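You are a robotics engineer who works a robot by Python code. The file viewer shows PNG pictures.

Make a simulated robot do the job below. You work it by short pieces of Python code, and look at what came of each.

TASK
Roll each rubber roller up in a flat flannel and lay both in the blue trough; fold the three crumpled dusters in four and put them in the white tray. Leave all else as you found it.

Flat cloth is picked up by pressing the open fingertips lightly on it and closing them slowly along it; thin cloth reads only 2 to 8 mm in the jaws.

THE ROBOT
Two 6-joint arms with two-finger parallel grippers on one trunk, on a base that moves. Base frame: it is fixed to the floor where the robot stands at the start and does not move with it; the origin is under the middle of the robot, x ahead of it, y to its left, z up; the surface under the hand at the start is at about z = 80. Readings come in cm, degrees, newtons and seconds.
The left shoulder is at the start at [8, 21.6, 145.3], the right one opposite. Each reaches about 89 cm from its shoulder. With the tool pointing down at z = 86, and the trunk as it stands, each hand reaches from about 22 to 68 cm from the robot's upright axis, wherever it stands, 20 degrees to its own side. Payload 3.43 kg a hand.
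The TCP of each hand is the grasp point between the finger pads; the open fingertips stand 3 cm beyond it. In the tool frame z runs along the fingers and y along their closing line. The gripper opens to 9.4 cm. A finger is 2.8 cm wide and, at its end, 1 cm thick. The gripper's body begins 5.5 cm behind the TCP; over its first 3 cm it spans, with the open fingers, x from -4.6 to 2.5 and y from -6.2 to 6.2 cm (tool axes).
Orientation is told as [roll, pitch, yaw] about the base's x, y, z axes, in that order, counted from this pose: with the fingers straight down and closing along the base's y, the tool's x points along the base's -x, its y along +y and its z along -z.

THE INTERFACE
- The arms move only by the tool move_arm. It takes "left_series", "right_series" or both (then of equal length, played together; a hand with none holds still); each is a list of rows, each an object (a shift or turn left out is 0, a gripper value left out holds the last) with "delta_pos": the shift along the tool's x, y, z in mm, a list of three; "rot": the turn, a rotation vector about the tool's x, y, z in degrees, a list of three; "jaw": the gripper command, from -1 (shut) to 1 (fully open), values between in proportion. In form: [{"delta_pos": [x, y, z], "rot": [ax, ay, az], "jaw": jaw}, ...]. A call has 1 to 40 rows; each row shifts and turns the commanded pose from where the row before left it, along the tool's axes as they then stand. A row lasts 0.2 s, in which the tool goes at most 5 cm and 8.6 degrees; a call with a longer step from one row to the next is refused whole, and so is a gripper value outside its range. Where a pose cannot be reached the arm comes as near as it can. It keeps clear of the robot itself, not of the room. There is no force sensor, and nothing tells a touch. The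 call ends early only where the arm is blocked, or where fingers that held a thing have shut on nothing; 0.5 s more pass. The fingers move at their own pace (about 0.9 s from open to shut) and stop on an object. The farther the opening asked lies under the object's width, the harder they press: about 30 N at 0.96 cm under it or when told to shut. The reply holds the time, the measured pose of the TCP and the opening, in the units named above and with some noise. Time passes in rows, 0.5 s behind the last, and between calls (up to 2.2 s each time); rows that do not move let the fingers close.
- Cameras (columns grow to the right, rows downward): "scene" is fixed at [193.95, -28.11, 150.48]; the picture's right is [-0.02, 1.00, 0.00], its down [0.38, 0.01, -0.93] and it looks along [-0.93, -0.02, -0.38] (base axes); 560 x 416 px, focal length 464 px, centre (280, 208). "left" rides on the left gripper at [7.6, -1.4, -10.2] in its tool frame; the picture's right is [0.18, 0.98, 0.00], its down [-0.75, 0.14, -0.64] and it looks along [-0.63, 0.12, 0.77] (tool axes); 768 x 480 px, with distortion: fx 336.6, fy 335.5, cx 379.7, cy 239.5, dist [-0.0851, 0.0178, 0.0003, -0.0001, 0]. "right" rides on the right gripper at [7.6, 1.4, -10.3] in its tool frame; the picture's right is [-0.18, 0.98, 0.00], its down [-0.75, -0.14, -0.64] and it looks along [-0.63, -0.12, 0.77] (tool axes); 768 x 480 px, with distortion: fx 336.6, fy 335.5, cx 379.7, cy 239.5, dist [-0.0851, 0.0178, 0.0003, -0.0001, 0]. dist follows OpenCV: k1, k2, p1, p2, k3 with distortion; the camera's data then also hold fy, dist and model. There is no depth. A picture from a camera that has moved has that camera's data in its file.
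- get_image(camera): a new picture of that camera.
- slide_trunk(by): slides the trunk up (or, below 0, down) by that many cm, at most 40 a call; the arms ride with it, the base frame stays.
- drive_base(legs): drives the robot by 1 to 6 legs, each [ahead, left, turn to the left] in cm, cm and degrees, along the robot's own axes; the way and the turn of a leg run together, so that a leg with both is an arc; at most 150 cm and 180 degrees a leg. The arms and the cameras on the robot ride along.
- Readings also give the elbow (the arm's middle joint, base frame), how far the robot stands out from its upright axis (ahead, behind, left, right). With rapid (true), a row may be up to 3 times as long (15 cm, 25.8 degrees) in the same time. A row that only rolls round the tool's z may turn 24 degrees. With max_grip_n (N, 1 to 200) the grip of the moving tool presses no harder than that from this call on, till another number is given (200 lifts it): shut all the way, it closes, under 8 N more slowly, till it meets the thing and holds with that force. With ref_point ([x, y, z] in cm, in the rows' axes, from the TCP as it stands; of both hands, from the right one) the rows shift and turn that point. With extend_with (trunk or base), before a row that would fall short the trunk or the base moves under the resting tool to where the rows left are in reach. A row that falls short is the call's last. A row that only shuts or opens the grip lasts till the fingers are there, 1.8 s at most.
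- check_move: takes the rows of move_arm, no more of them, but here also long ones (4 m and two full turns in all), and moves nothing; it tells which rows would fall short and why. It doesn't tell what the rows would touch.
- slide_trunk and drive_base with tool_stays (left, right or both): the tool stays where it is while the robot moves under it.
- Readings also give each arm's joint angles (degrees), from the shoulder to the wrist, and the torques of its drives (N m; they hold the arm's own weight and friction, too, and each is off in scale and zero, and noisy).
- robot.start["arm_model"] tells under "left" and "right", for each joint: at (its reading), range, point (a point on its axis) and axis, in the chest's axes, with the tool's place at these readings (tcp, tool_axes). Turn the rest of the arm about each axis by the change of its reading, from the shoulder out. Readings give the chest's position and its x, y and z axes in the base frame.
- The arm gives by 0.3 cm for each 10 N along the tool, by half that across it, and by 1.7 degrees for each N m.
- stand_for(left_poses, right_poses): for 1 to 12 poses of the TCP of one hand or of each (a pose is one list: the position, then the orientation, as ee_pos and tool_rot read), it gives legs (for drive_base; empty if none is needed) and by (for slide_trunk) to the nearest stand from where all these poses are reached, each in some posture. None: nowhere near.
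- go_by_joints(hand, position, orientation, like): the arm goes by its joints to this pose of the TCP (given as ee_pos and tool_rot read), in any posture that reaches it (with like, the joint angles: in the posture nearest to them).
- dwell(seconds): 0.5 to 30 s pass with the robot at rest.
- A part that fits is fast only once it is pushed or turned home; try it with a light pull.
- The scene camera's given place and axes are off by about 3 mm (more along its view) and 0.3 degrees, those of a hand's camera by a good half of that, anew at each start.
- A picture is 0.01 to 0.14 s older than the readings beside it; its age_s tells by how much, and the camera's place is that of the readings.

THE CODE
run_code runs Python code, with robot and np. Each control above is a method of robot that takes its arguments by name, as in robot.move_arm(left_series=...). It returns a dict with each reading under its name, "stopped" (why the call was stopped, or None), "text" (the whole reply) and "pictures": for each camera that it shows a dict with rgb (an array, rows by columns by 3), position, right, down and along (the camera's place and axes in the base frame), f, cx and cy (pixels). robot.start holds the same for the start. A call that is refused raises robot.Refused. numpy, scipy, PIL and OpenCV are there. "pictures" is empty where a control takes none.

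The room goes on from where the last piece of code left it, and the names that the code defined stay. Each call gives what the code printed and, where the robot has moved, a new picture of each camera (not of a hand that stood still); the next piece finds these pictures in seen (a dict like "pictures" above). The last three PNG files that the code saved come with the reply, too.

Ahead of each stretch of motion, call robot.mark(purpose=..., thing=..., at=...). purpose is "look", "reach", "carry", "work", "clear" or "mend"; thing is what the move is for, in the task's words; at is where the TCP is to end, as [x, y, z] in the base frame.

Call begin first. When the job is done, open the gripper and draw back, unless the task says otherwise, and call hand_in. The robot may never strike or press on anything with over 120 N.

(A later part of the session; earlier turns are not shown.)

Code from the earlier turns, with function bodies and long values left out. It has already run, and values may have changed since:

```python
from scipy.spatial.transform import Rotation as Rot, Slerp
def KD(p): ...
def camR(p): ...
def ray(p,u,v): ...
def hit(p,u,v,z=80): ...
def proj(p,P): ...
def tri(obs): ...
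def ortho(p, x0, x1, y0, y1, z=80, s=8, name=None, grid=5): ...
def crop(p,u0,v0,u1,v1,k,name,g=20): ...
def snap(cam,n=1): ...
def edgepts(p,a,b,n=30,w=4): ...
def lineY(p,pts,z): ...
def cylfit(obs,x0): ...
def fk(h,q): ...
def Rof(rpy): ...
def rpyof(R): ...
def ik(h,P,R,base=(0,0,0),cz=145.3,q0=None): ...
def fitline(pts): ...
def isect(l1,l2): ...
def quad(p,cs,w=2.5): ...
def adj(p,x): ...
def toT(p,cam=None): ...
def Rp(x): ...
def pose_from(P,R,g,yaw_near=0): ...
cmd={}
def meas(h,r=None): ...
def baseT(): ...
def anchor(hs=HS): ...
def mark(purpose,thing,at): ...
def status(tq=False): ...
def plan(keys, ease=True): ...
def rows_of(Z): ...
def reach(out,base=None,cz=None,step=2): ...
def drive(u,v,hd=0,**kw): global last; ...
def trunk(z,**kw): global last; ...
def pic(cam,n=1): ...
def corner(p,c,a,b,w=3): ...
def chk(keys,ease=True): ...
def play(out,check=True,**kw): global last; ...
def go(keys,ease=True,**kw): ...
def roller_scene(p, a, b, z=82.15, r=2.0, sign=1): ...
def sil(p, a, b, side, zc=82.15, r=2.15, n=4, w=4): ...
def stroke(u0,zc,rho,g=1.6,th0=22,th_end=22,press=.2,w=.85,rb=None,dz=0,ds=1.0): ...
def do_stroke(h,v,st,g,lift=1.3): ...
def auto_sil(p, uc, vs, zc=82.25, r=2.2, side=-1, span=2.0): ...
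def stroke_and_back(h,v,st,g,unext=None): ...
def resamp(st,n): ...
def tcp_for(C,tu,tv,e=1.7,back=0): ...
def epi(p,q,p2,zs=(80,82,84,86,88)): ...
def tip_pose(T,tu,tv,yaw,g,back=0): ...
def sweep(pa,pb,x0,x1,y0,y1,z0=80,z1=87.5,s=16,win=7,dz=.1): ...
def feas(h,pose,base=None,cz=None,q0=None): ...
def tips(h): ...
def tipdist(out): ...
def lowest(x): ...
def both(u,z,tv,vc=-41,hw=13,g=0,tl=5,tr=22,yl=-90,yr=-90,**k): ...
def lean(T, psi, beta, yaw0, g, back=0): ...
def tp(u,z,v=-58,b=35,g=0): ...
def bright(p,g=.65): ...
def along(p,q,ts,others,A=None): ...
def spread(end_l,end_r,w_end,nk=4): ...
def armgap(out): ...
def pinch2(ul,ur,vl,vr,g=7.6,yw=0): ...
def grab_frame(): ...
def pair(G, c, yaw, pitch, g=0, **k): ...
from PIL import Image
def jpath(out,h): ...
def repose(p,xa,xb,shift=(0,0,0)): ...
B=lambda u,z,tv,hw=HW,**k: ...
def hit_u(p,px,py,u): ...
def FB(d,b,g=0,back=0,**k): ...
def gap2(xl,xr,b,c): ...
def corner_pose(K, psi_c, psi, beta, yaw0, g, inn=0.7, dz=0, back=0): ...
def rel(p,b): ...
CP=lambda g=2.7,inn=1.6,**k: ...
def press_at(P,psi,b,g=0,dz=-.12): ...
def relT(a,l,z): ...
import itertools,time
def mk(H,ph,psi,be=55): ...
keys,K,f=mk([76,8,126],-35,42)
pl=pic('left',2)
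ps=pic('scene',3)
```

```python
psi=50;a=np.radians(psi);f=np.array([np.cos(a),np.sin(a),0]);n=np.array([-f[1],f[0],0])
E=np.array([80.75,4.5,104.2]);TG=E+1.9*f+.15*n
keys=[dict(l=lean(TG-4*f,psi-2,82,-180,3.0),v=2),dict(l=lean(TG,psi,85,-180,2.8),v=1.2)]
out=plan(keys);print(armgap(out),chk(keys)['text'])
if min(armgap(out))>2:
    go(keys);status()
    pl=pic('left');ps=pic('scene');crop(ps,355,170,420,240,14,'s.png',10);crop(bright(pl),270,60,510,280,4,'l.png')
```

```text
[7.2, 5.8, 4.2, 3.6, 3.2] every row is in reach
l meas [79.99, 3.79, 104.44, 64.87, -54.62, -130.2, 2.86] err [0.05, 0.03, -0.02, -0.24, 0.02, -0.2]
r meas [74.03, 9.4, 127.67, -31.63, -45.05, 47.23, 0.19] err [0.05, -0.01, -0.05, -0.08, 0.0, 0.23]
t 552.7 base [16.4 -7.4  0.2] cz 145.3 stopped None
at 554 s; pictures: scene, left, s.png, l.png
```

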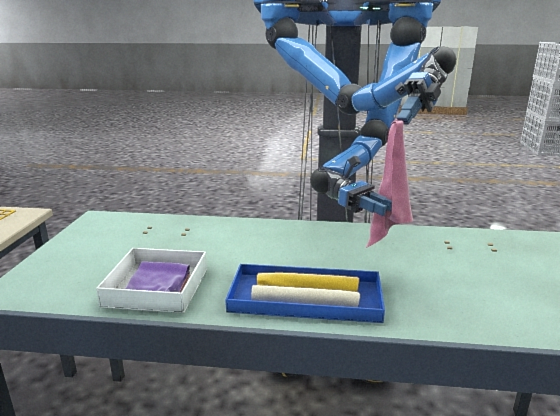

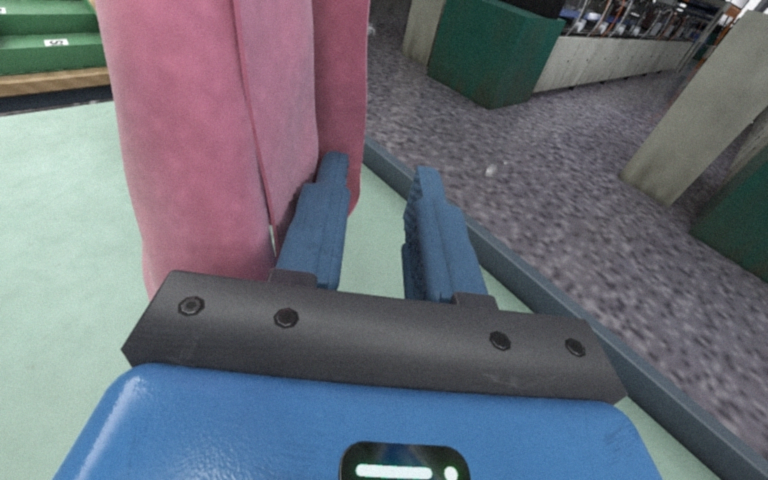

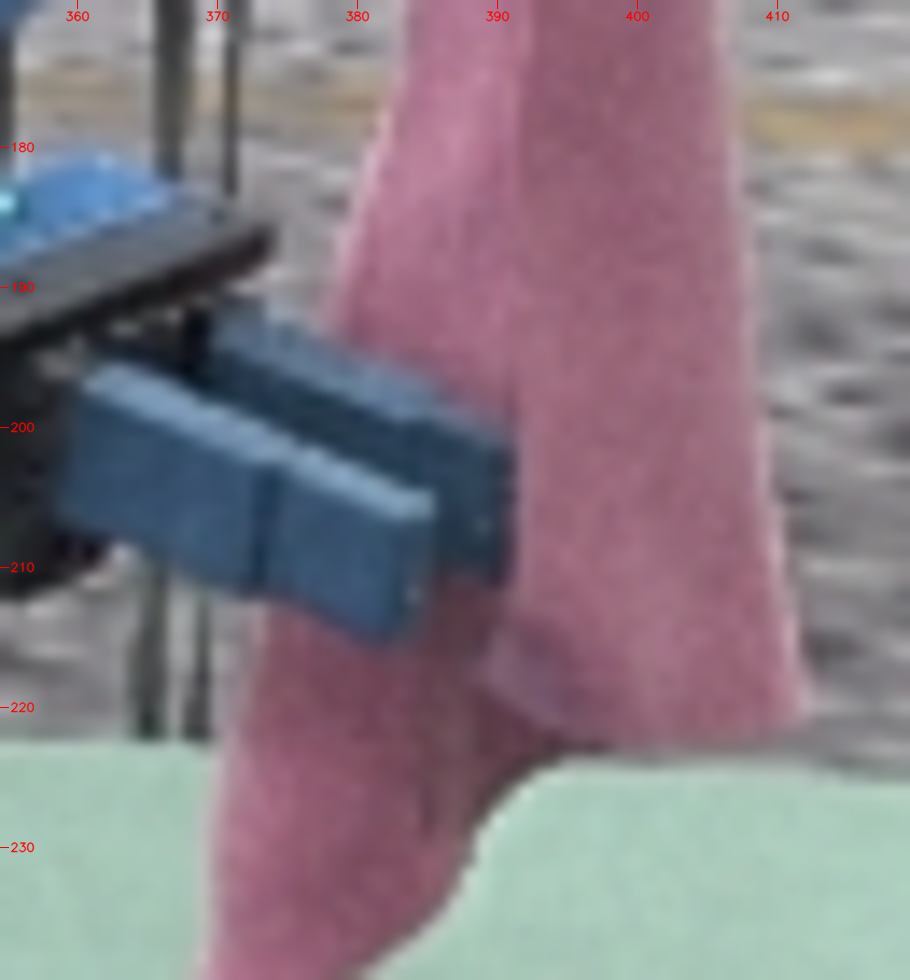

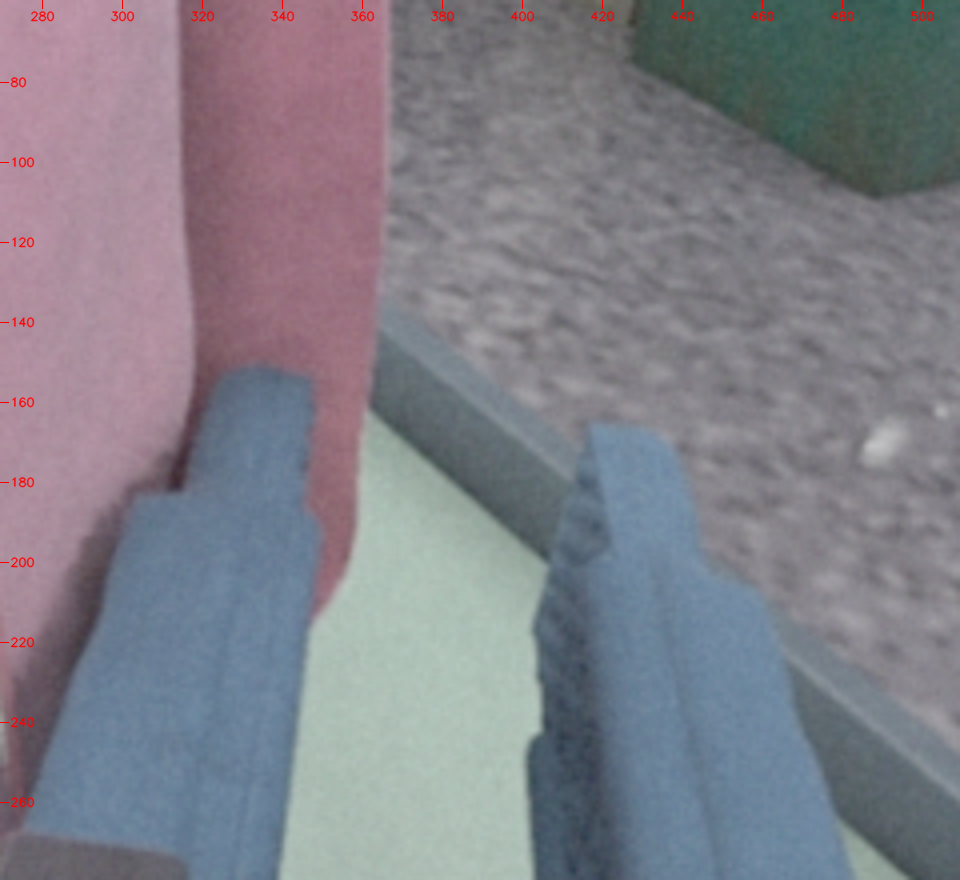

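```python
pl=pic('left');ps=pic('scene')
crop(ps,355,170,420,240,14,'s.png',10);crop(bright(pl),200,0,460,300,3,'l.png')
T_=tips('left');print(T_)
for q in ((366,80),(362,160),(358,200),(316,120)):
    d=ray(pl,*q)
    for t in np.arange(12,20,1.):
        P=pl['position']+t*d;print(q,t,P.round(1),'depth',round(-(P-T_)@f,1),'lat',round((P-T_)@n,1),proj(ps,P).round(1))
```

```text
[ 81.85638979   6.05190258 104.2       ]
(366, 80) 12.0 [ 80.3   6.  109. ] depth 1.1 lat 1.1 [389.1 188.7]
(366, 80) 13.0 [ 80.9   6.7 108.7] depth 0.1 lat 1.1 [392.  190.8]
(366, 80) 14.0 [ 81.5   7.4 108.4] depth -0.8 lat 1.1 [395.  192.9]
(366, 80) 15.0 [ 82.1   8.1 108. ] depth -1.8 lat 1.1 [398.  195.1]
(366, 80) 16.0 [ 82.7   8.8 107.7] depth -2.7 lat 1.1 [401.  197.3]
(366, 80) 17.0 [ 83.4   9.5 107.4] depth -3.6 lat 1.1 [404.  199.4]
(366, 80) 18.0 [ 84.   10.3 107. ] depth -4.6 lat 1.1 [407.1 201.7]
(366, 80) 19.0 [ 84.6  11.  106.7] depth -5.5 lat 1.1 [410.1 203.9]
(362, 160) 12.0 [ 79.8   4.9 106.7] depth 2.2 lat 0.9 [384.1 196.2]
(362, 160) 13.0 [ 80.4   5.5 106.2] depth 1.4 lat 0.8 [386.6 198.9]
(362, 160) 14.0 [ 80.9   6.2 105.6] depth 0.5 lat 0.8 [389.1 201.7]
(362, 160) 15.0 [ 81.5   6.8 105.1] depth -0.3 lat 0.8 [391.6 204.5]
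(362, 160) 16.0 [ 82.1   7.4 104.6] depth -1.2 lat 0.7 [394.1 207.3]
(362, 160) 17.0 [ 82.6   8.1 104. ] depth -2.0 lat 0.7 [396.6 210.1]
(362, 160) 18.0 [ 83.2   8.7 103.5] depth -2.9 lat 0.7 [399.1 212.9]
(362, 160) 19.0 [ 83.8   9.3 103. ] depth -3.7 lat 0.6 [401.7 215.8]
(358, 200) 12.0 [ 79.3   4.3 105.5] depth 3.0 lat 0.8 [381.1 199.5]
(358, 200) 13.0 [ 79.8   4.8 104.9] depth 2.2 lat 0.8 [383.3 202.5]
(358, 200) 14.0 [ 80.4   5.4 104.3] depth 1.5 lat 0.7 [385.5 205.5]
(358, 200) 15.0 [ 80.9   6.  103.7] depth 0.7 lat 0.7 [387.6 208.5]
(358, 200) 16.0 [ 81.4   6.5 103. ] depth -0.1 lat 0.6 [389.8 211.6]
(358, 200) 17.0 [ 82.    7.1 102.4] depth -0.9 lat 0.6 [392.1 214.7]
(358, 200) 18.0 [ 82.5   7.7 101.8] depth -1.7 lat 0.6 [394.3 217.7]
(358, 200) 19.0 [ 83.    8.3 101.2] depth -2.5 lat 0.5 [396.5 220.8]
(316, 120) 12.0 [ 78.8   6.4 107.6] depth 1.7 lat 2.6 [389.8 191.6]
(316, 120) 13.0 [ 79.2   7.1 107.2] depth 0.9 lat 2.7 [392.7 194. ]
(316, 120) 14.0 [ 79.7   7.9 106.8] depth -0.0 lat 2.8 [395.6 196.3]
(316, 120) 15.0 [ 80.2   8.6 106.3] depth -0.9 lat 2.9 [398.6 198.7]
(316, 120) 16.0 [ 80.7   9.4 105.9] depth -1.8 lat 3.0 [401.6 201.1]
(316, 120) 17.0 [ 81.2  10.1 105.4] depth -2.7 lat 3.1 [404.6 203.5]
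(316, 120) 18.0 [ 81.7  10.9 105. ] depth -3.6 lat 3.2 [407.6 205.9]
(316, 120) 19.0 [ 82.2  11.6 104.5] depth -4.5 lat 3.4 [410.6 208.3]
at 555 s; pictures: s.png, l.png
```

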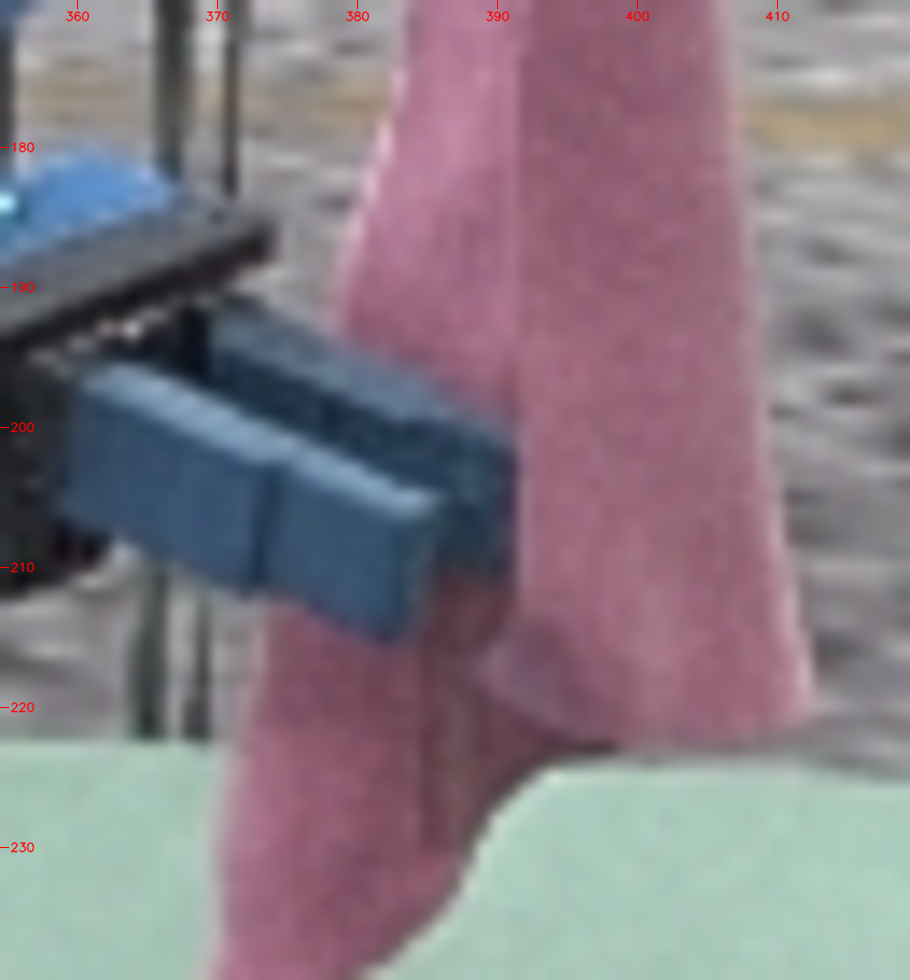

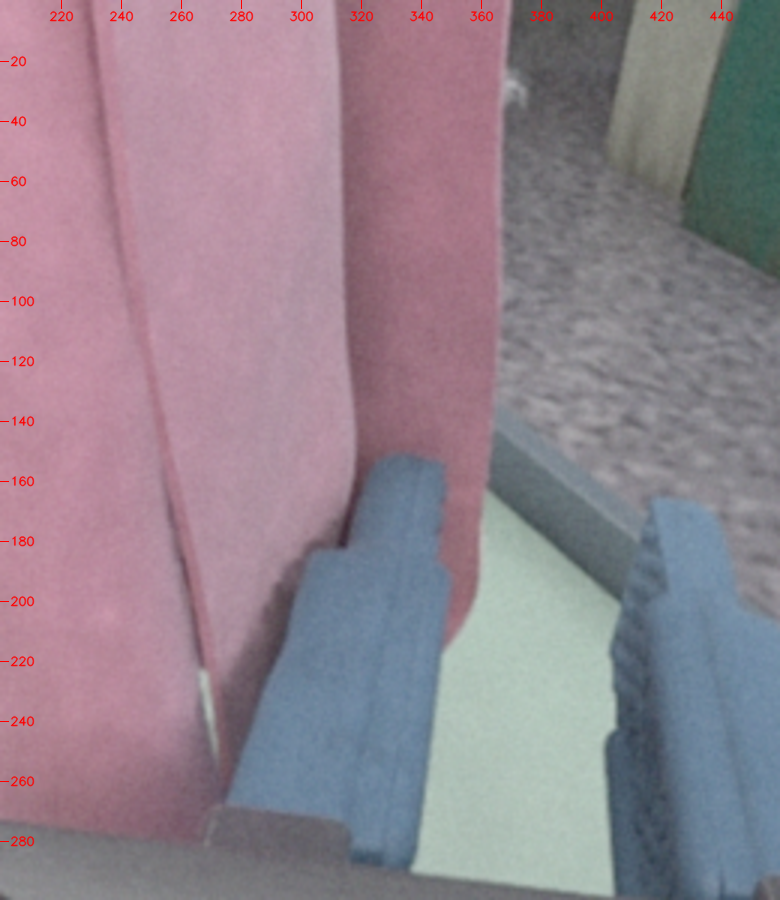

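```python
TG2=TG+[0,0,-2.3]+.3*f-.35*n
keys=[dict(l=lean(TG2,psi,85,-180,2.8),n=5)]
go(keys);status()
pl=pic('left');ps=pic('scene');crop(ps,355,180,420,250,14,'s.png',10);crop(bright(pl),270,60,510,280,4,'l.png')
```

```text
l meas [80.4, 3.82, 102.15, 64.87, -54.62, -130.22, 2.86] err [0.0, 0.06, -0.01, -0.24, 0.02, -0.22]
r meas [74.02, 9.4, 127.68, -31.63, -45.05, 47.23, 0.19] err [0.04, -0.01, -0.04, -0.08, 0.0, 0.23]
t 555.8 base [16.3 -7.4  0.2] cz 145.3 stopped None
at 556 s; pictures: scene, left, s.png, l.png
```

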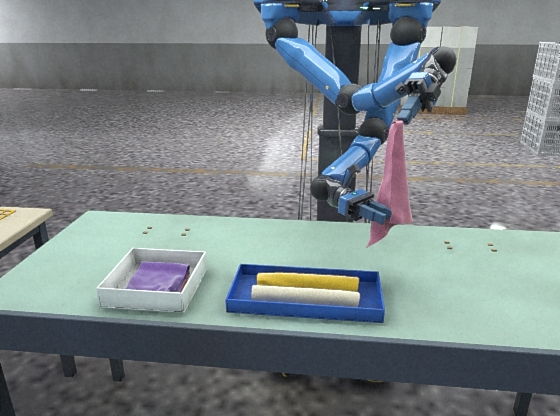

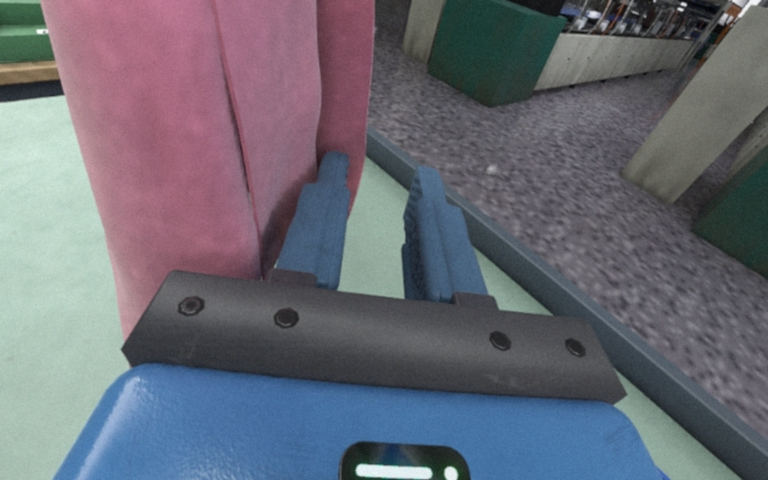

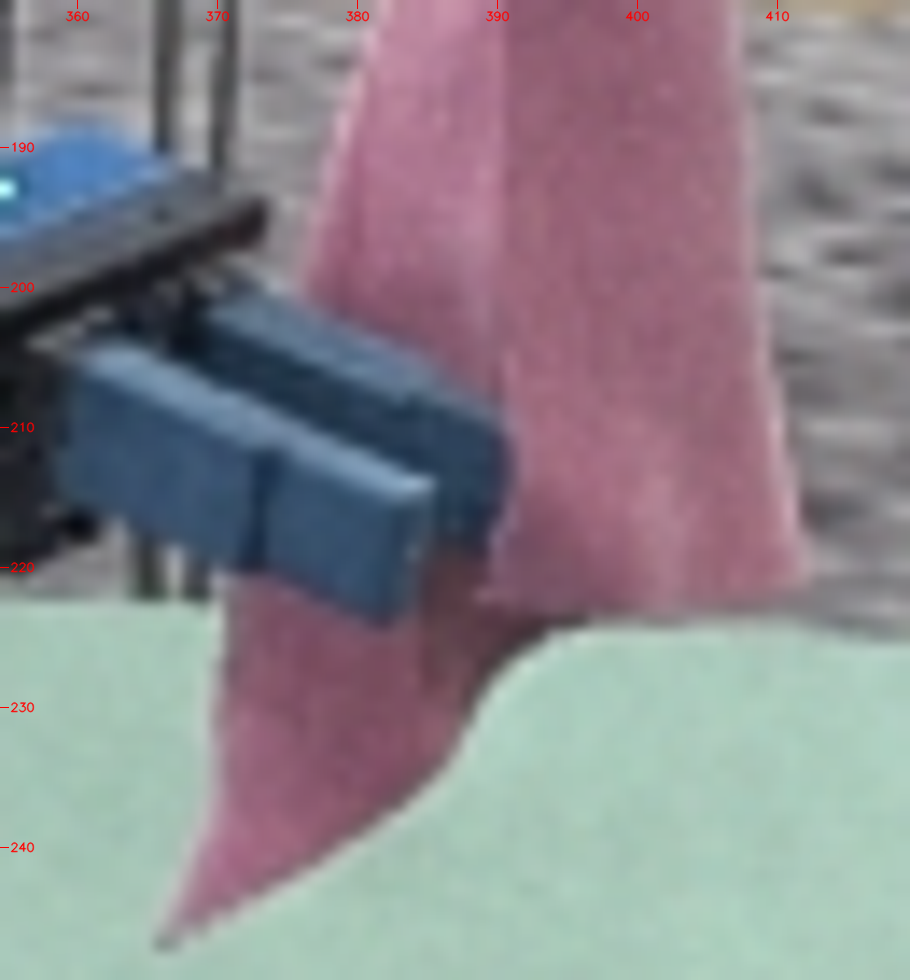

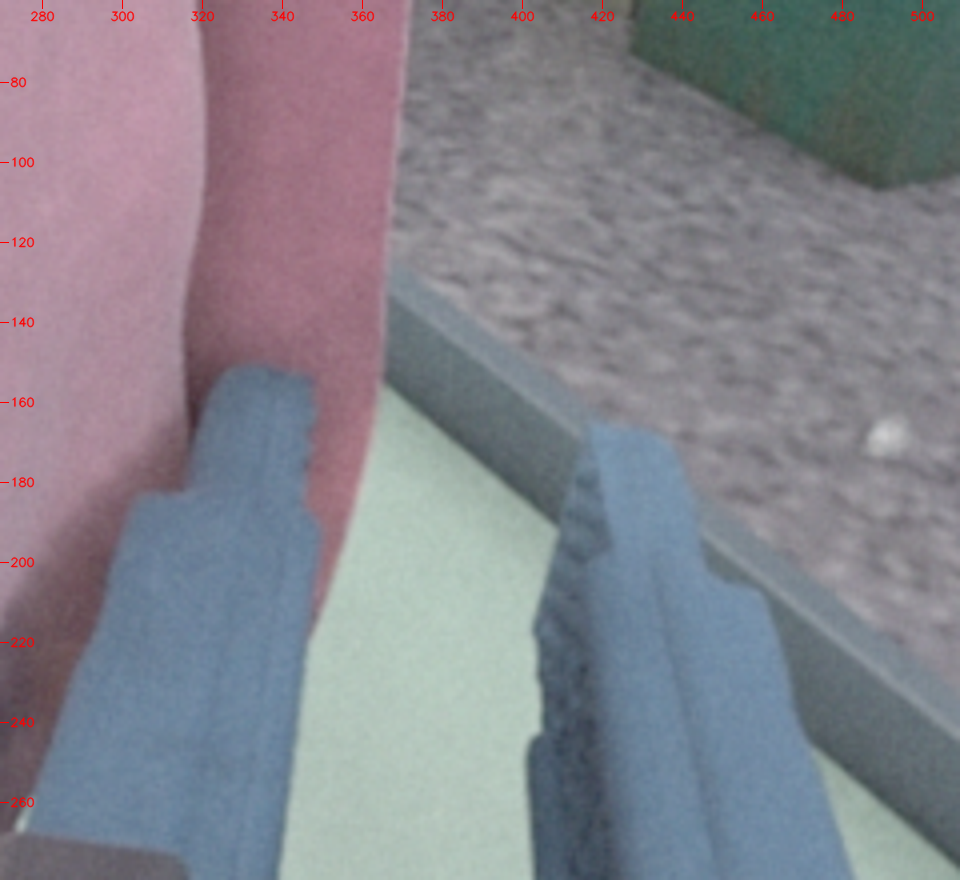

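```python
b,c=baseT();res=[]
for hu,hv,hz,ph,be in itertools.product((72,76,80),(2,5,8,11),(126,),(-45,-55),(50,60)):
    H=np.array([hu,hv,hz]);Eh=H+Rot.from_euler('z',ph+35,degrees=True).apply([4.75,-3.5,-24.3]);xr=lean(H,ph,be,82,0)
    ok=chk([dict(r=xr)])['text'].startswith('every')
    if not ok: continue
    for ps_ in (45,55):
        a=np.radians(ps_);xl=lean(Eh+1.9*np.array([np.cos(a),np.sin(a),0]),ps_,85,-180,3);g=gap2(xl,xr,b,c)
        if all(g[3]):res.append((ps_-ph,g[0],list(H),ph,be,ps_))
for r in sorted(res,key=lambda r:(-r[0],-r[1])):
    if r[1]>2.5:print(r)
```

```text
(110, 5.1, [np.int64(76), np.int64(8), np.int64(126)], -55, 50, 55)
(110, 4.4, [np.int64(76), np.int64(8), np.int64(126)], -55, 60, 55)
(100, 8.9, [np.int64(76), np.int64(8), np.int64(126)], -55, 50, 45)
(100, 8.1, [np.int64(76), np.int64(8), np.int64(126)], -55, 60, 45)
(100, 5.7, [np.int64(80), np.int64(5), np.int64(126)], -55, 50, 45)
(100, 5.1, [np.int64(80), np.int64(11), np.int64(126)], -45, 50, 55)
(100, 5.0, [np.int64(76), np.int64(5), np.int64(126)], -55, 60, 45)
(100, 5.0, [np.int64(80), np.int64(5), np.int64(126)], -55, 60, 45)
(100, 4.8, [np.int64(76), np.int64(11), np.int64(126)], -45, 50, 55)
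(90, 9.8, [np.int64(80), np.int64(11), np.int64(126)], -45, 50, 45)
(90, 8.2, [np.int64(76), np.int64(11), np.int64(126)], -45, 50, 45)
(90, 6.3, [np.int64(76), np.int64(8), np.int64(126)], -45, 50, 45)
(90, 5.8, [np.int64(80), np.int64(8), np.int64(126)], -45, 50, 45)
(90, 4.9, [np.int64(76), np.int64(8), np.int64(126)], -45, 60, 45)
(90, 4.4, [np.int64(80), np.int64(8), np.int64(126)], -45, 60, 45)
(90, 4.1, [np.int64(76), np.int64(5), np.int64(126)], -45, 50, 45)
(90, 2.7, [np.int64(76), np.int64(5), np.int64(126)], -45, 60, 45)
at 556 s; pictures: scene
```

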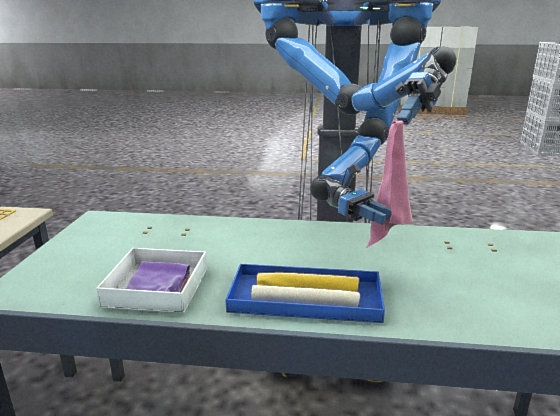

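```python
psi=51;a=np.radians(psi);f=np.array([np.cos(a),np.sin(a),0]);n=np.array([-f[1],f[0],0])
E=np.array([79.3,3.1,102.3])
keys=[dict(l=lean(TG2-4*f,50,85,-180,2.8),r=lean([76,8,126],-40,54,82,0),v=1.4),dict(l=lean(E-3.6*f-.3*n,psi,85,-180,2.6),r=lean([76,8,126],-54,50,82,0),v=1.2,n=5)]
out=plan(keys);print(armgap(out),chk(keys)['text'])
mark('mend','pink duster corner',E-1*f)
go(keys);last=robot.dwell(seconds=2.5);status()
pl=pic('left');ps=pic('scene');crop(ps,350,180,420,250,14,'s.png',10);crop(bright(pl),270,20,510,260,4,'l.png')
```

```text
[2.1, 2.3, 3.1, 5.0, 6.5] every row is in reach
l meas [75.45, -2.18, 102.55, 65.94, -53.8, -129.0, 2.54] err [0.06, 0.03, -0.01, -0.11, -0.31, -0.0]
r meas [74.66, 9.81, 127.93, -40.37, -29.29, 27.98, 0.19] err [0.02, -0.05, 0.0, 0.08, 0.1, -0.02]
t 561.2 base [16.3 -7.4  0.2] cz 145.3 stopped None
at 562 s; pictures: scene, right, left, s.png, l.png
```

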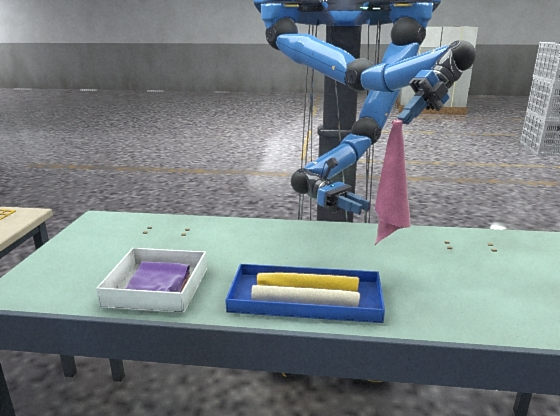

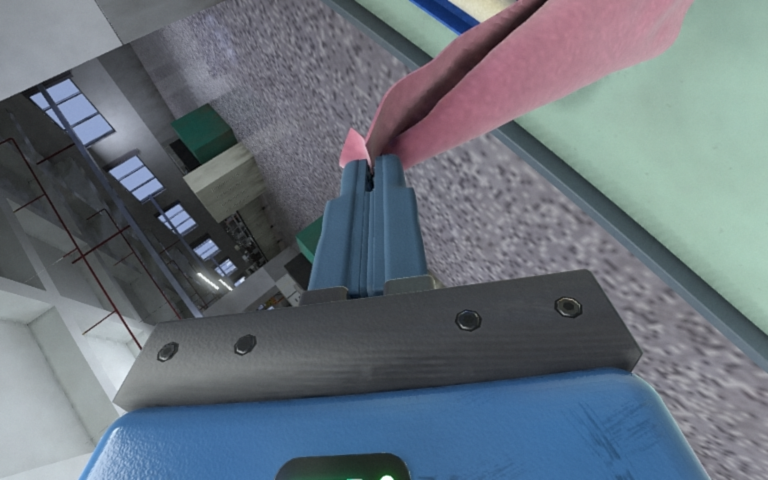

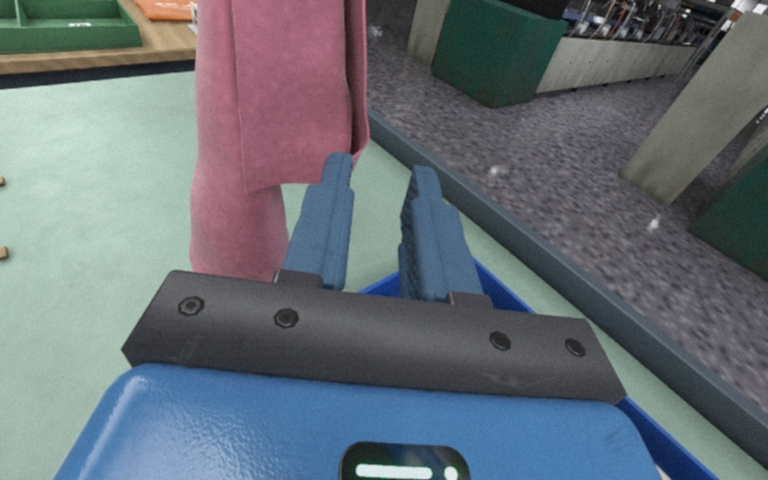

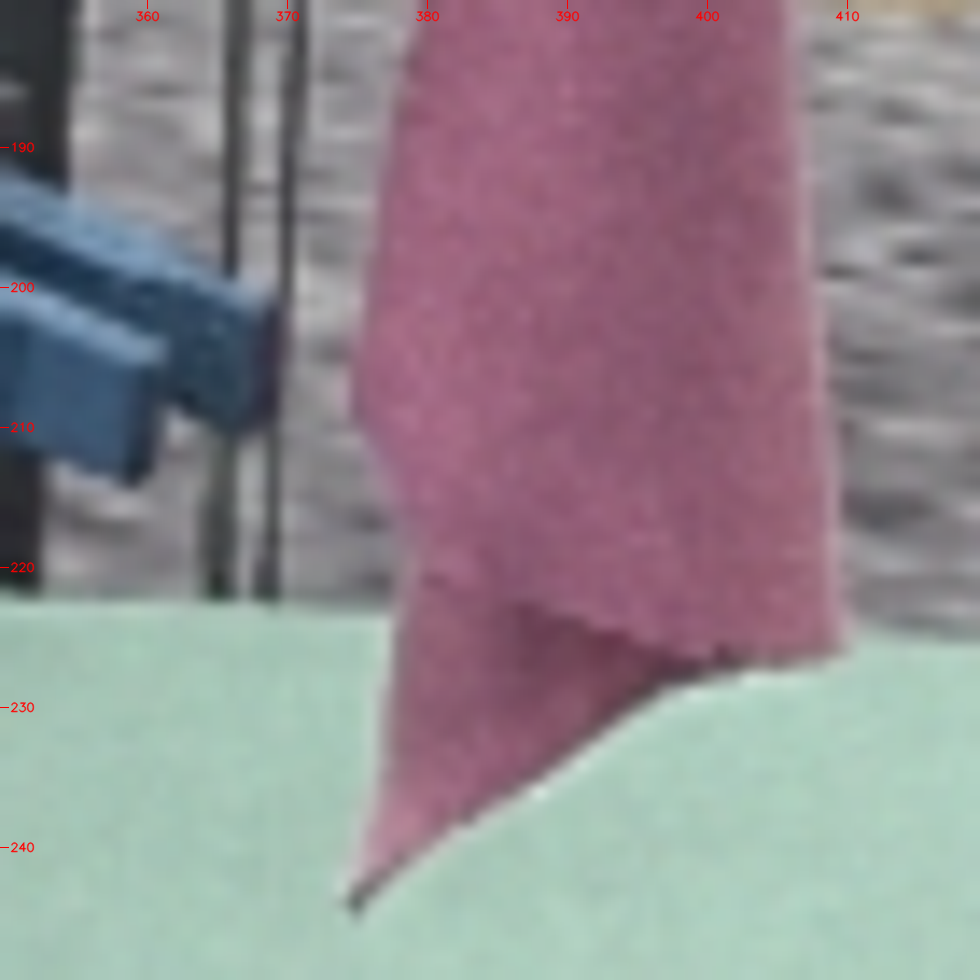

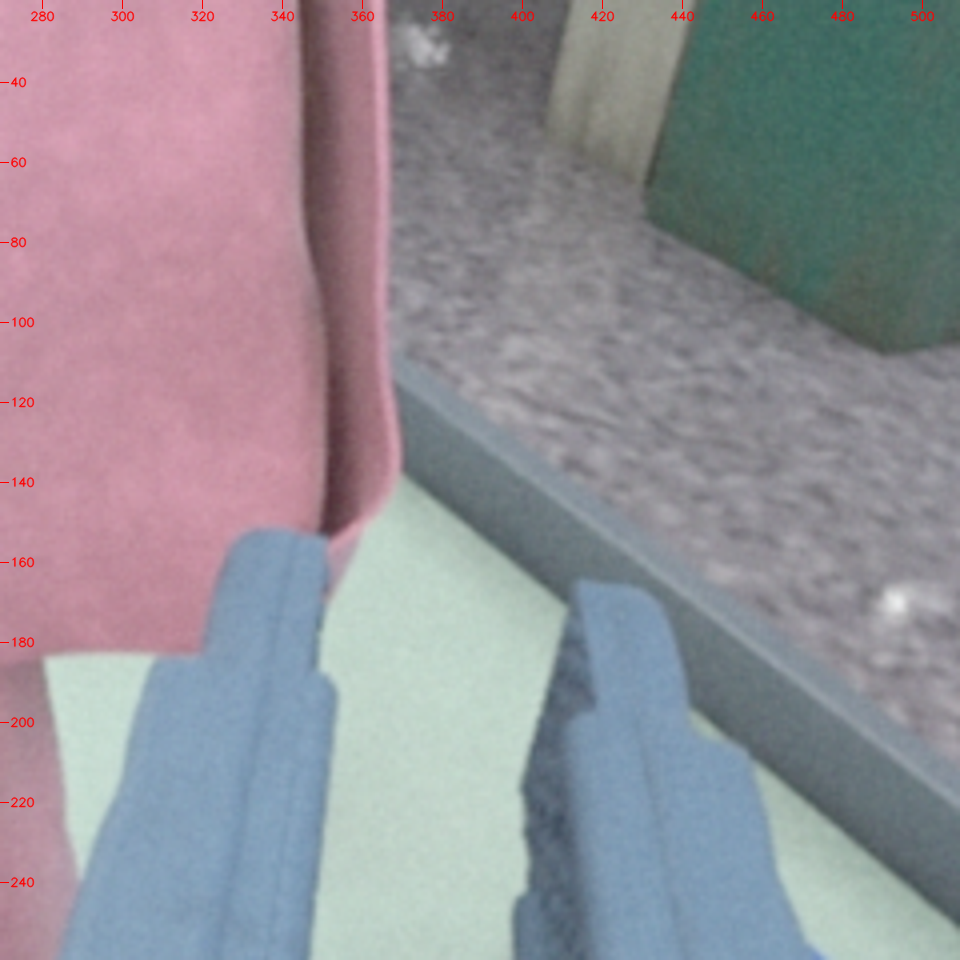

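```python
print(cmd)
status()
```

```text
{'left': array([  75.38681347,   -2.20908764,  102.56146723,   66.05740672,
        -53.49223324, -129.        ,    2.6       ]), 'right': array([ 74.64919112,   9.85922892, 127.92836283, -40.45084972,
       -29.38926261,  28.        ,   0.        ])}
l meas [75.45, -2.18, 102.55, 65.94, -53.8, -129.0, 2.54] err [0.06, 0.03, -0.01, -0.11, -0.31, -0.0]
r meas [74.66, 9.81, 127.93, -40.37, -29.29, 27.98, 0.19] err [0.02, -0.05, 0.0, 0.08, 0.1, -0.02]
t 561.2 base [16.3 -7.4  0.2] cz 145.3 stopped None
at 562 s; pictures: none, as the robot has not moved
```

```python
pl=pic('left',6);ps=pic('scene',6);pr=pic('right',3)
Image.fromarray(pl['rgb']).save('a.png')
crop(pl,200,0,480,280,4,'b.png')
crop(ps,320,110,440,280,6,'c.png',g=10)
print(pl['position'],ps['position'])
```

```text
[ 68.43008971  -8.67644067 111.03      ] [196.54892064  -8.37063368 150.62394393]
at 562 s; pictures: a.png, b.png, c.png
```

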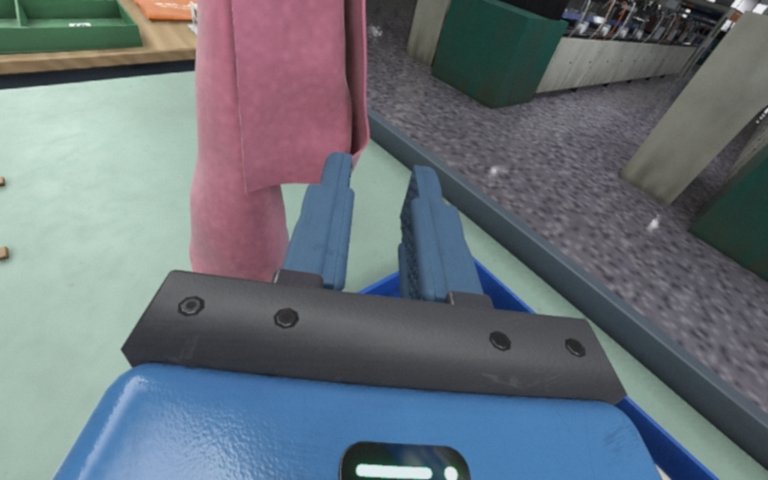

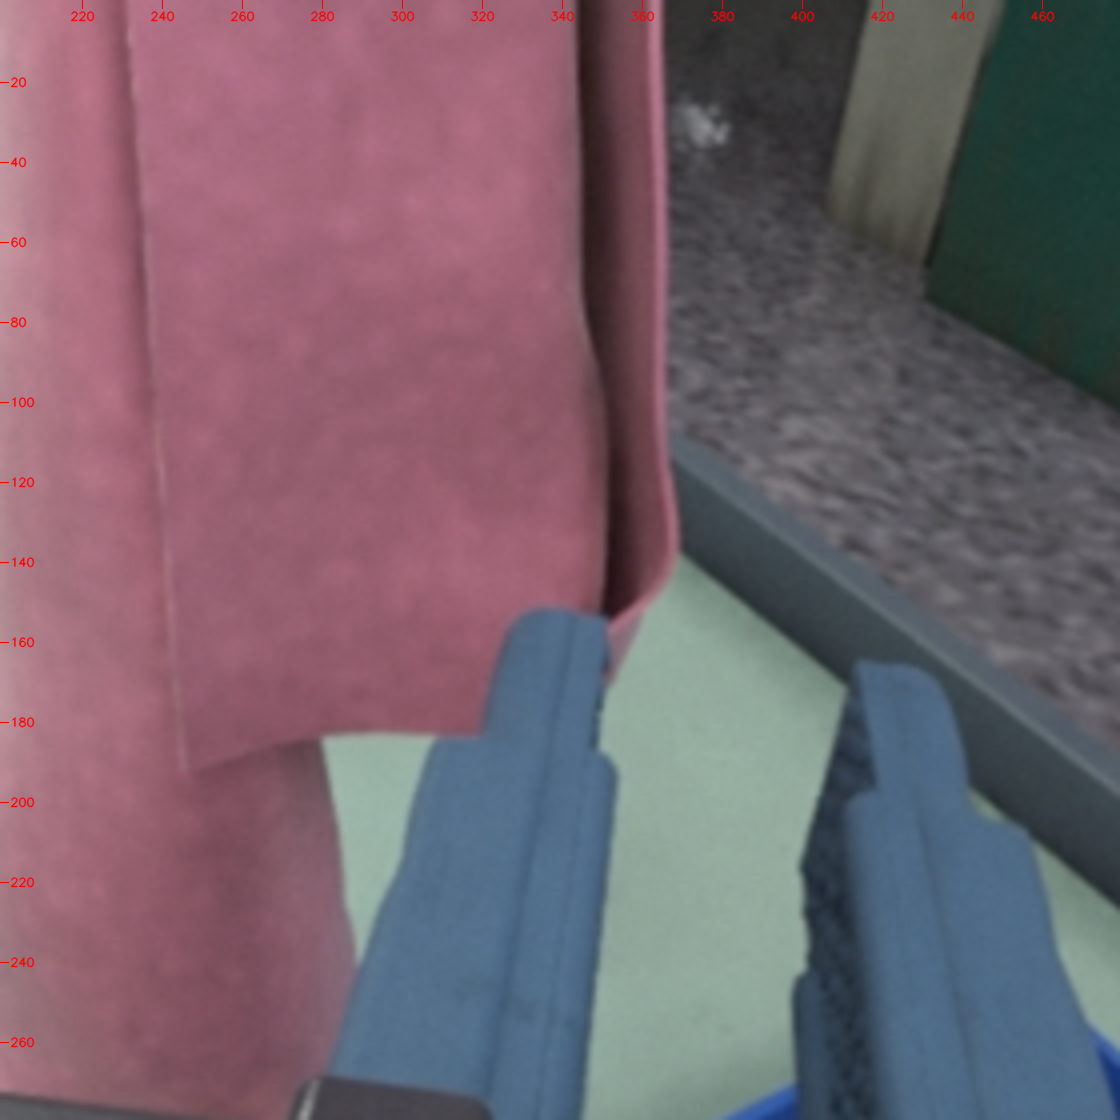

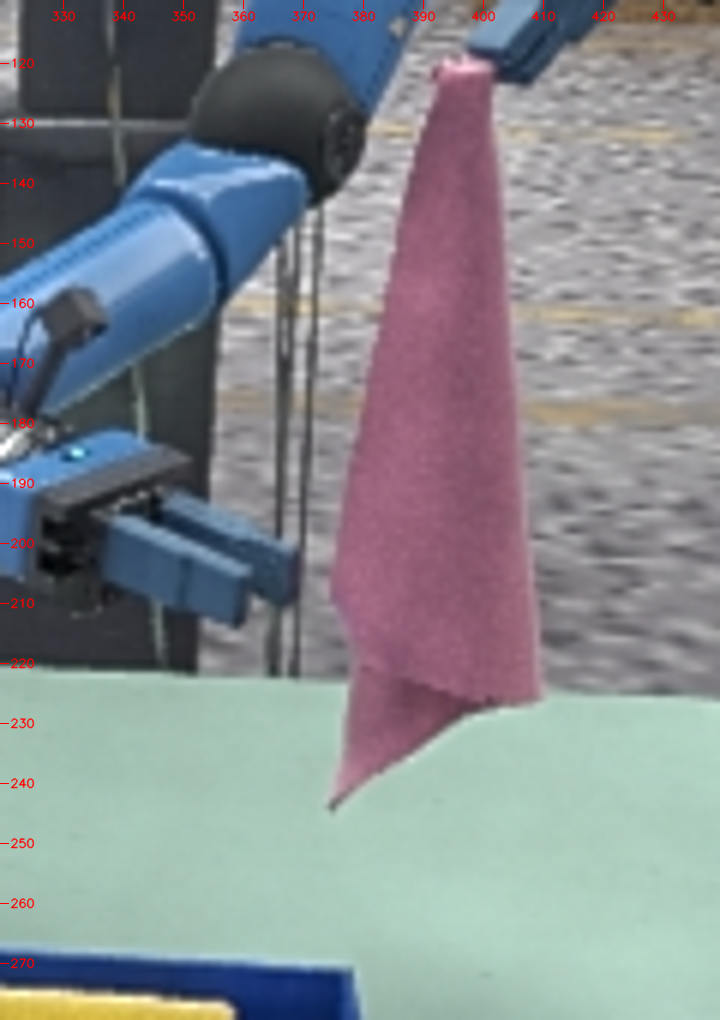

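```python
A=tips('right');print(A,tips('left'))
for q in[(364,20),(365,80),(366,110),(369,136),(360,149),(352,155)]:
    print(q);along(pl,q,[14,16,17,18,19,20,22],[ps],A)
print('K3');along(pl,(247,191),[15,17,19,21,23],[ps,pr],A)
print('K3 sil');along(pl,(351,120),[15,17,19,21,23],[ps,pr],A)
Image.fromarray(pr['rgb']).save('a.png')
crop(pl,300,100,420,200,9,'b.png',g=10)
```

```text
[ 76.   8. 126.] [ 77.26759038   0.11347842 102.3       ]
(364, 20)
14 [ 76.9   2.1 108.4] 18.6 [373. 186.]
16 [ 78.1   3.7 108. ] 18.6 [379. 189.]
17 [ 78.7   4.5 107.8] 18.7 [382. 191.]
18 [ 79.3   5.2 107.6] 18.9 [385. 192.]
19 [ 79.9   6.  107.4] 19.1 [389. 194.]
20 [ 80.5   6.8 107.2] 19.4 [392. 196.]
22 [ 81.8   8.3 106.8] 20.0 [398. 199.]
(365, 80)
14 [ 76.9   1.5 106.4] 20.6 [370. 193.]
16 [ 78.1   3.  105.8] 20.9 [376. 197.]
17 [ 78.7   3.7 105.5] 21.2 [379. 199.]
18 [ 79.3   4.4 105.1] 21.4 [382. 201.]
19 [ 79.9   5.1 104.8] 21.7 [384. 203.]
20 [ 80.5   5.9 104.5] 22.1 [387. 205.]
22 [ 81.7   7.3 103.8] 22.9 [393. 209.]
(366, 110)
14 [ 76.8   1.1 105.4] 21.7 [368. 196.]
16 [ 78.    2.4 104.6] 22.2 [374. 201.]
17 [ 78.6   3.1 104.2] 22.4 [376. 203.]
18 [ 79.2   3.8 103.8] 22.8 [379. 205.]
19 [ 79.8   4.5 103.4] 23.1 [382. 207.]
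20 [ 80.4   5.2 103. ] 23.5 [384. 210.]
22 [ 81.6   6.6 102.3] 24.4 [390. 215.]
(369, 136)
14 [ 76.8   0.6 104.6] 22.7 [366. 199.]
16 [ 77.9   1.9 103.7] 23.2 [371. 204.]
17 [ 78.5   2.5 103.2] 23.6 [374. 206.]
18 [ 79.1   3.2 102.7] 24.0 [376. 209.]
19 [ 79.7   3.8 102.3] 24.4 [379. 211.]
20 [ 80.3   4.5 101.8] 24.8 [381. 214.]
22 [ 81.5   5.8 100.9] 25.8 [386. 219.]
(360, 149)
14 [ 76.4   0.5 104.1] 23.2 [366. 200.]
16 [ 77.5   1.8 103.1] 23.8 [371. 205.]
17 [ 78.1   2.5 102.6] 24.1 [373. 208.]
18 [ 78.6   3.1 102.1] 24.5 [376. 210.]
19 [ 79.2   3.8 101.6] 25.0 [378. 213.]
20 [ 79.8   4.5 101.1] 25.4 [381. 216.]
22 [ 80.9   5.8 100.1] 26.4 [386. 221.]
(352, 155)
14 [ 76.1   0.6 103.8] 23.4 [366. 200.]
16 [ 77.2   1.9 102.8] 24.0 [371. 206.]
17 [ 77.7   2.6 102.3] 24.4 [373. 208.]
18 [ 78.2   3.2 101.8] 24.8 [376. 211.]
19 [ 78.8   3.9 101.3] 25.2 [378. 213.]
20 [ 79.3   4.6 100.7] 25.7 [381. 216.]
22 [80.4  5.9 99.7] 26.7 [386. 221.]
K3
15 [ 72.4   2.5 101.8] 25.0 [372. 203.] [588. -82.]
17 [ 72.9   4.  100.6] 25.9 [377. 207.] [609. -67.]
19 [73.4  5.5 99.4] 26.9 [382. 212.] [629. -52.]
21 [73.9  7.  98.2] 27.9 [387. 217.] [647. -38.]
23 [74.4  8.5 96.9] 29.1 [393. 222.] [665. -25.]
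K3 sil
15 [ 76.8   1.9 104.6] 22.3 [371. 199.] [529.  -9.]
17 [ 78.    3.4 103.7] 22.8 [377. 204.] [542.  11.]
19 [ 79.1   4.8 102.9] 23.6 [382. 209.] [554.  30.]
21 [ 80.2   6.2 102. ] 24.4 [388. 213.] [566.  48.]
23 [ 81.3   7.6 101.1] 25.4 [393. 218.] [576.  65.]
at 562 s; pictures: a.png, b.png
```

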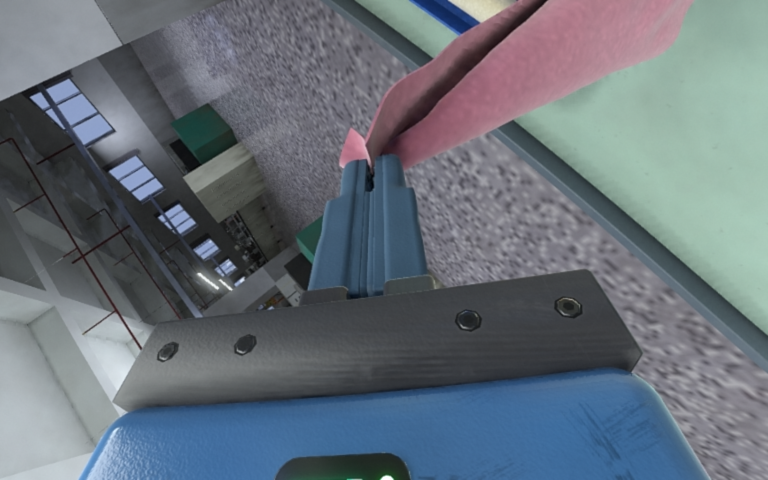

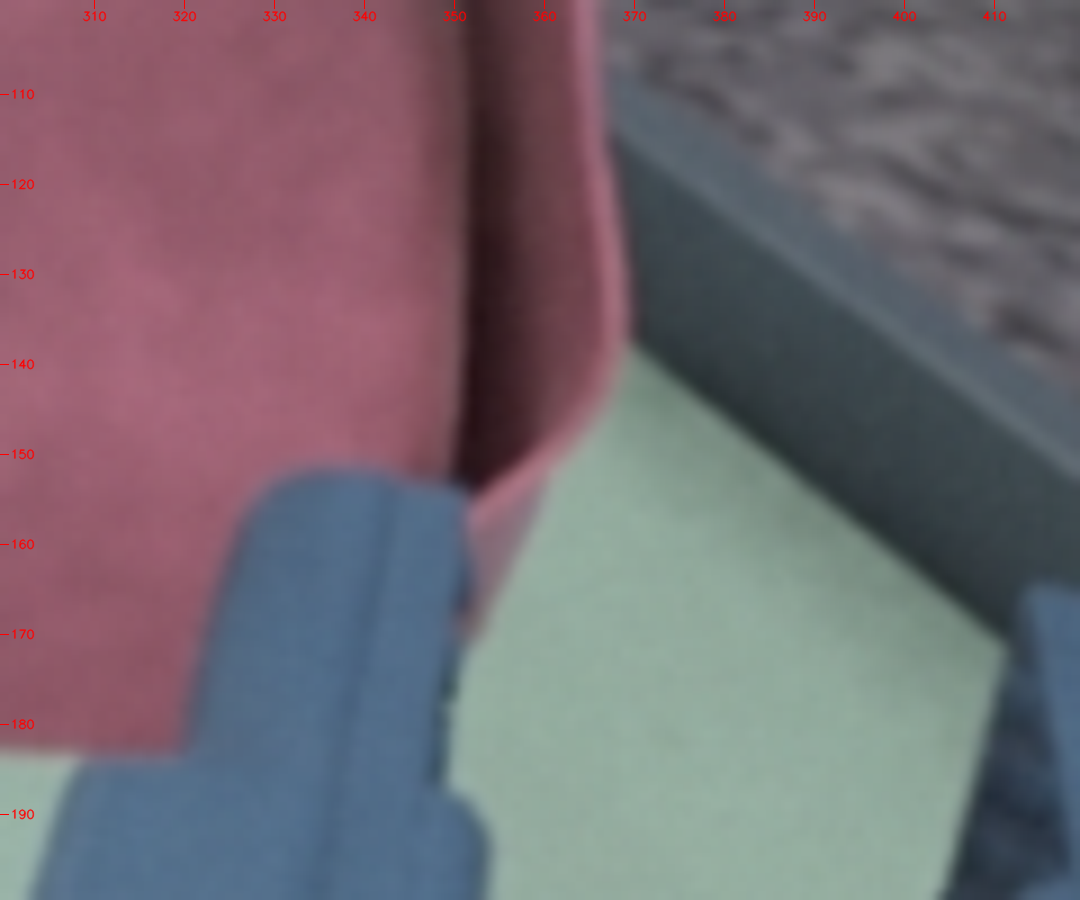

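```python
print(pr['position'],pr['along'])
pr=pic('right',6)
im=crop(bright(pr) if False else pr,330,0,700,190,3,'a.png')
for q in[(235,20),(238,80),(242,140)]:
    print('K3 edge',q);along(pl,q,[15,16,17,18,19,20,21],[pr],A)
for q in[(364,10),(365,80)]:
    print('K2 edge',q);along(pl,q,[16,17],[pr],A)
for q in[(344,10),(346,80)]:
    print('bulge',q);along(pl,q,[16,17,18,19],[pr],A)
for q in[(197,10),(196,120)]:
    print('body sil',q);along(pl,q,[18,20,22,24],[pr,ps],A)
```

```text
[ 63.21611349  12.95265205 132.6       ] [ 0.91476577 -0.22495798 -0.3355    ]
K3 edge (235, 20)
15 [ 73.3   5.1 107.6] 18.9 [569. -26.]
16 [ 73.7   6.  107.3] 18.9 [580. -14.]
17 [ 74.    6.9 107.1] 19.0 [590.  -2.]
18 [ 74.3   7.8 106.9] 19.2 [600.  10.]
19 [ 74.7   8.7 106.6] 19.4 [610.  21.]
20 [ 75.    9.6 106.4] 19.7 [620.  33.]
21 [ 75.3  10.6 106.2] 20.0 [630.  44.]
K3 edge (238, 80)
15 [ 73.1   4.5 105.6] 20.9 [579. -42.]
16 [ 73.4   5.4 105.2] 21.1 [590. -32.]
17 [ 73.7   6.3 104.9] 21.3 [600. -21.]
18 [ 74.    7.1 104.5] 21.6 [611. -11.]
19 [ 74.3   8.  104.2] 21.9 [621.  -1.]
20 [ 74.7   8.9 103.8] 22.3 [631.   9.]
21 [ 75.    9.8 103.4] 22.7 [640.  19.]
K3 edge (242, 140)
15 [ 72.7   3.6 103.6] 23.1 [586. -63.]
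16 [ 73.    4.4 103.1] 23.4 [596. -54.]
17 [ 73.3   5.2 102.6] 23.8 [607. -45.]
18 [ 73.6   6.1 102.1] 24.1 [617. -36.]
19 [ 73.9   6.9 101.6] 24.6 [627. -27.]
20 [ 74.2   7.7 101.1] 25.0 [637. -19.]
21 [ 74.5   8.5 100.6] 25.5 [647. -10.]
K2 edge (364, 10)
16 [ 78.1   3.8 108.3] 18.3 [513.  36.]
17 [ 78.7   4.5 108.2] 18.4 [519.  48.]
K2 edge (365, 80)
16 [ 78.1   3.  105.8] 20.9 [523.  18.]
17 [ 78.7   3.7 105.5] 21.2 [529.  29.]
bulge (344, 10)
16 [ 77.5   4.2 108.2] 18.3 [523.  30.]
17 [ 78.   5. 108.] 18.3 [529.  43.]
18 [ 78.6   5.8 107.8] 18.5 [535.  54.]
19 [ 79.2   6.6 107.7] 18.7 [541.  66.]
bulge (346, 80)
16 [ 77.4   3.4 105.7] 20.9 [533.  13.]
17 [ 78.    4.2 105.3] 21.1 [540.  24.]
18 [ 78.5   4.9 105. ] 21.4 [546.  34.]
19 [ 79.1   5.7 104.7] 21.7 [552.  44.]
body sil (197, 10)
18 [ 72.9   8.3 107.1] 19.1 [620.  -7.] [395. 186.]
20 [ 73.4  10.2 106.7] 19.6 [644.  16.] [402. 189.]
22 [ 73.9  12.1 106.3] 20.2 [666.  39.] [409. 191.]
24 [ 74.4  14.  105.8] 21.1 [688.  62.] [416. 193.]
body sil (196, 120)
18 [ 71.9   7.  102.9] 23.4 [644. -54.] [388. 199.]
20 [ 72.3   8.8 102. ] 24.3 [668. -37.] [394. 203.]
22 [ 72.6  10.5 101.1] 25.2 [692. -20.] [401. 206.]
24 [ 73.   12.3 100.2] 26.3 [715.  -4.] [407. 210.]
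at 562 s; pictures: a.png
```

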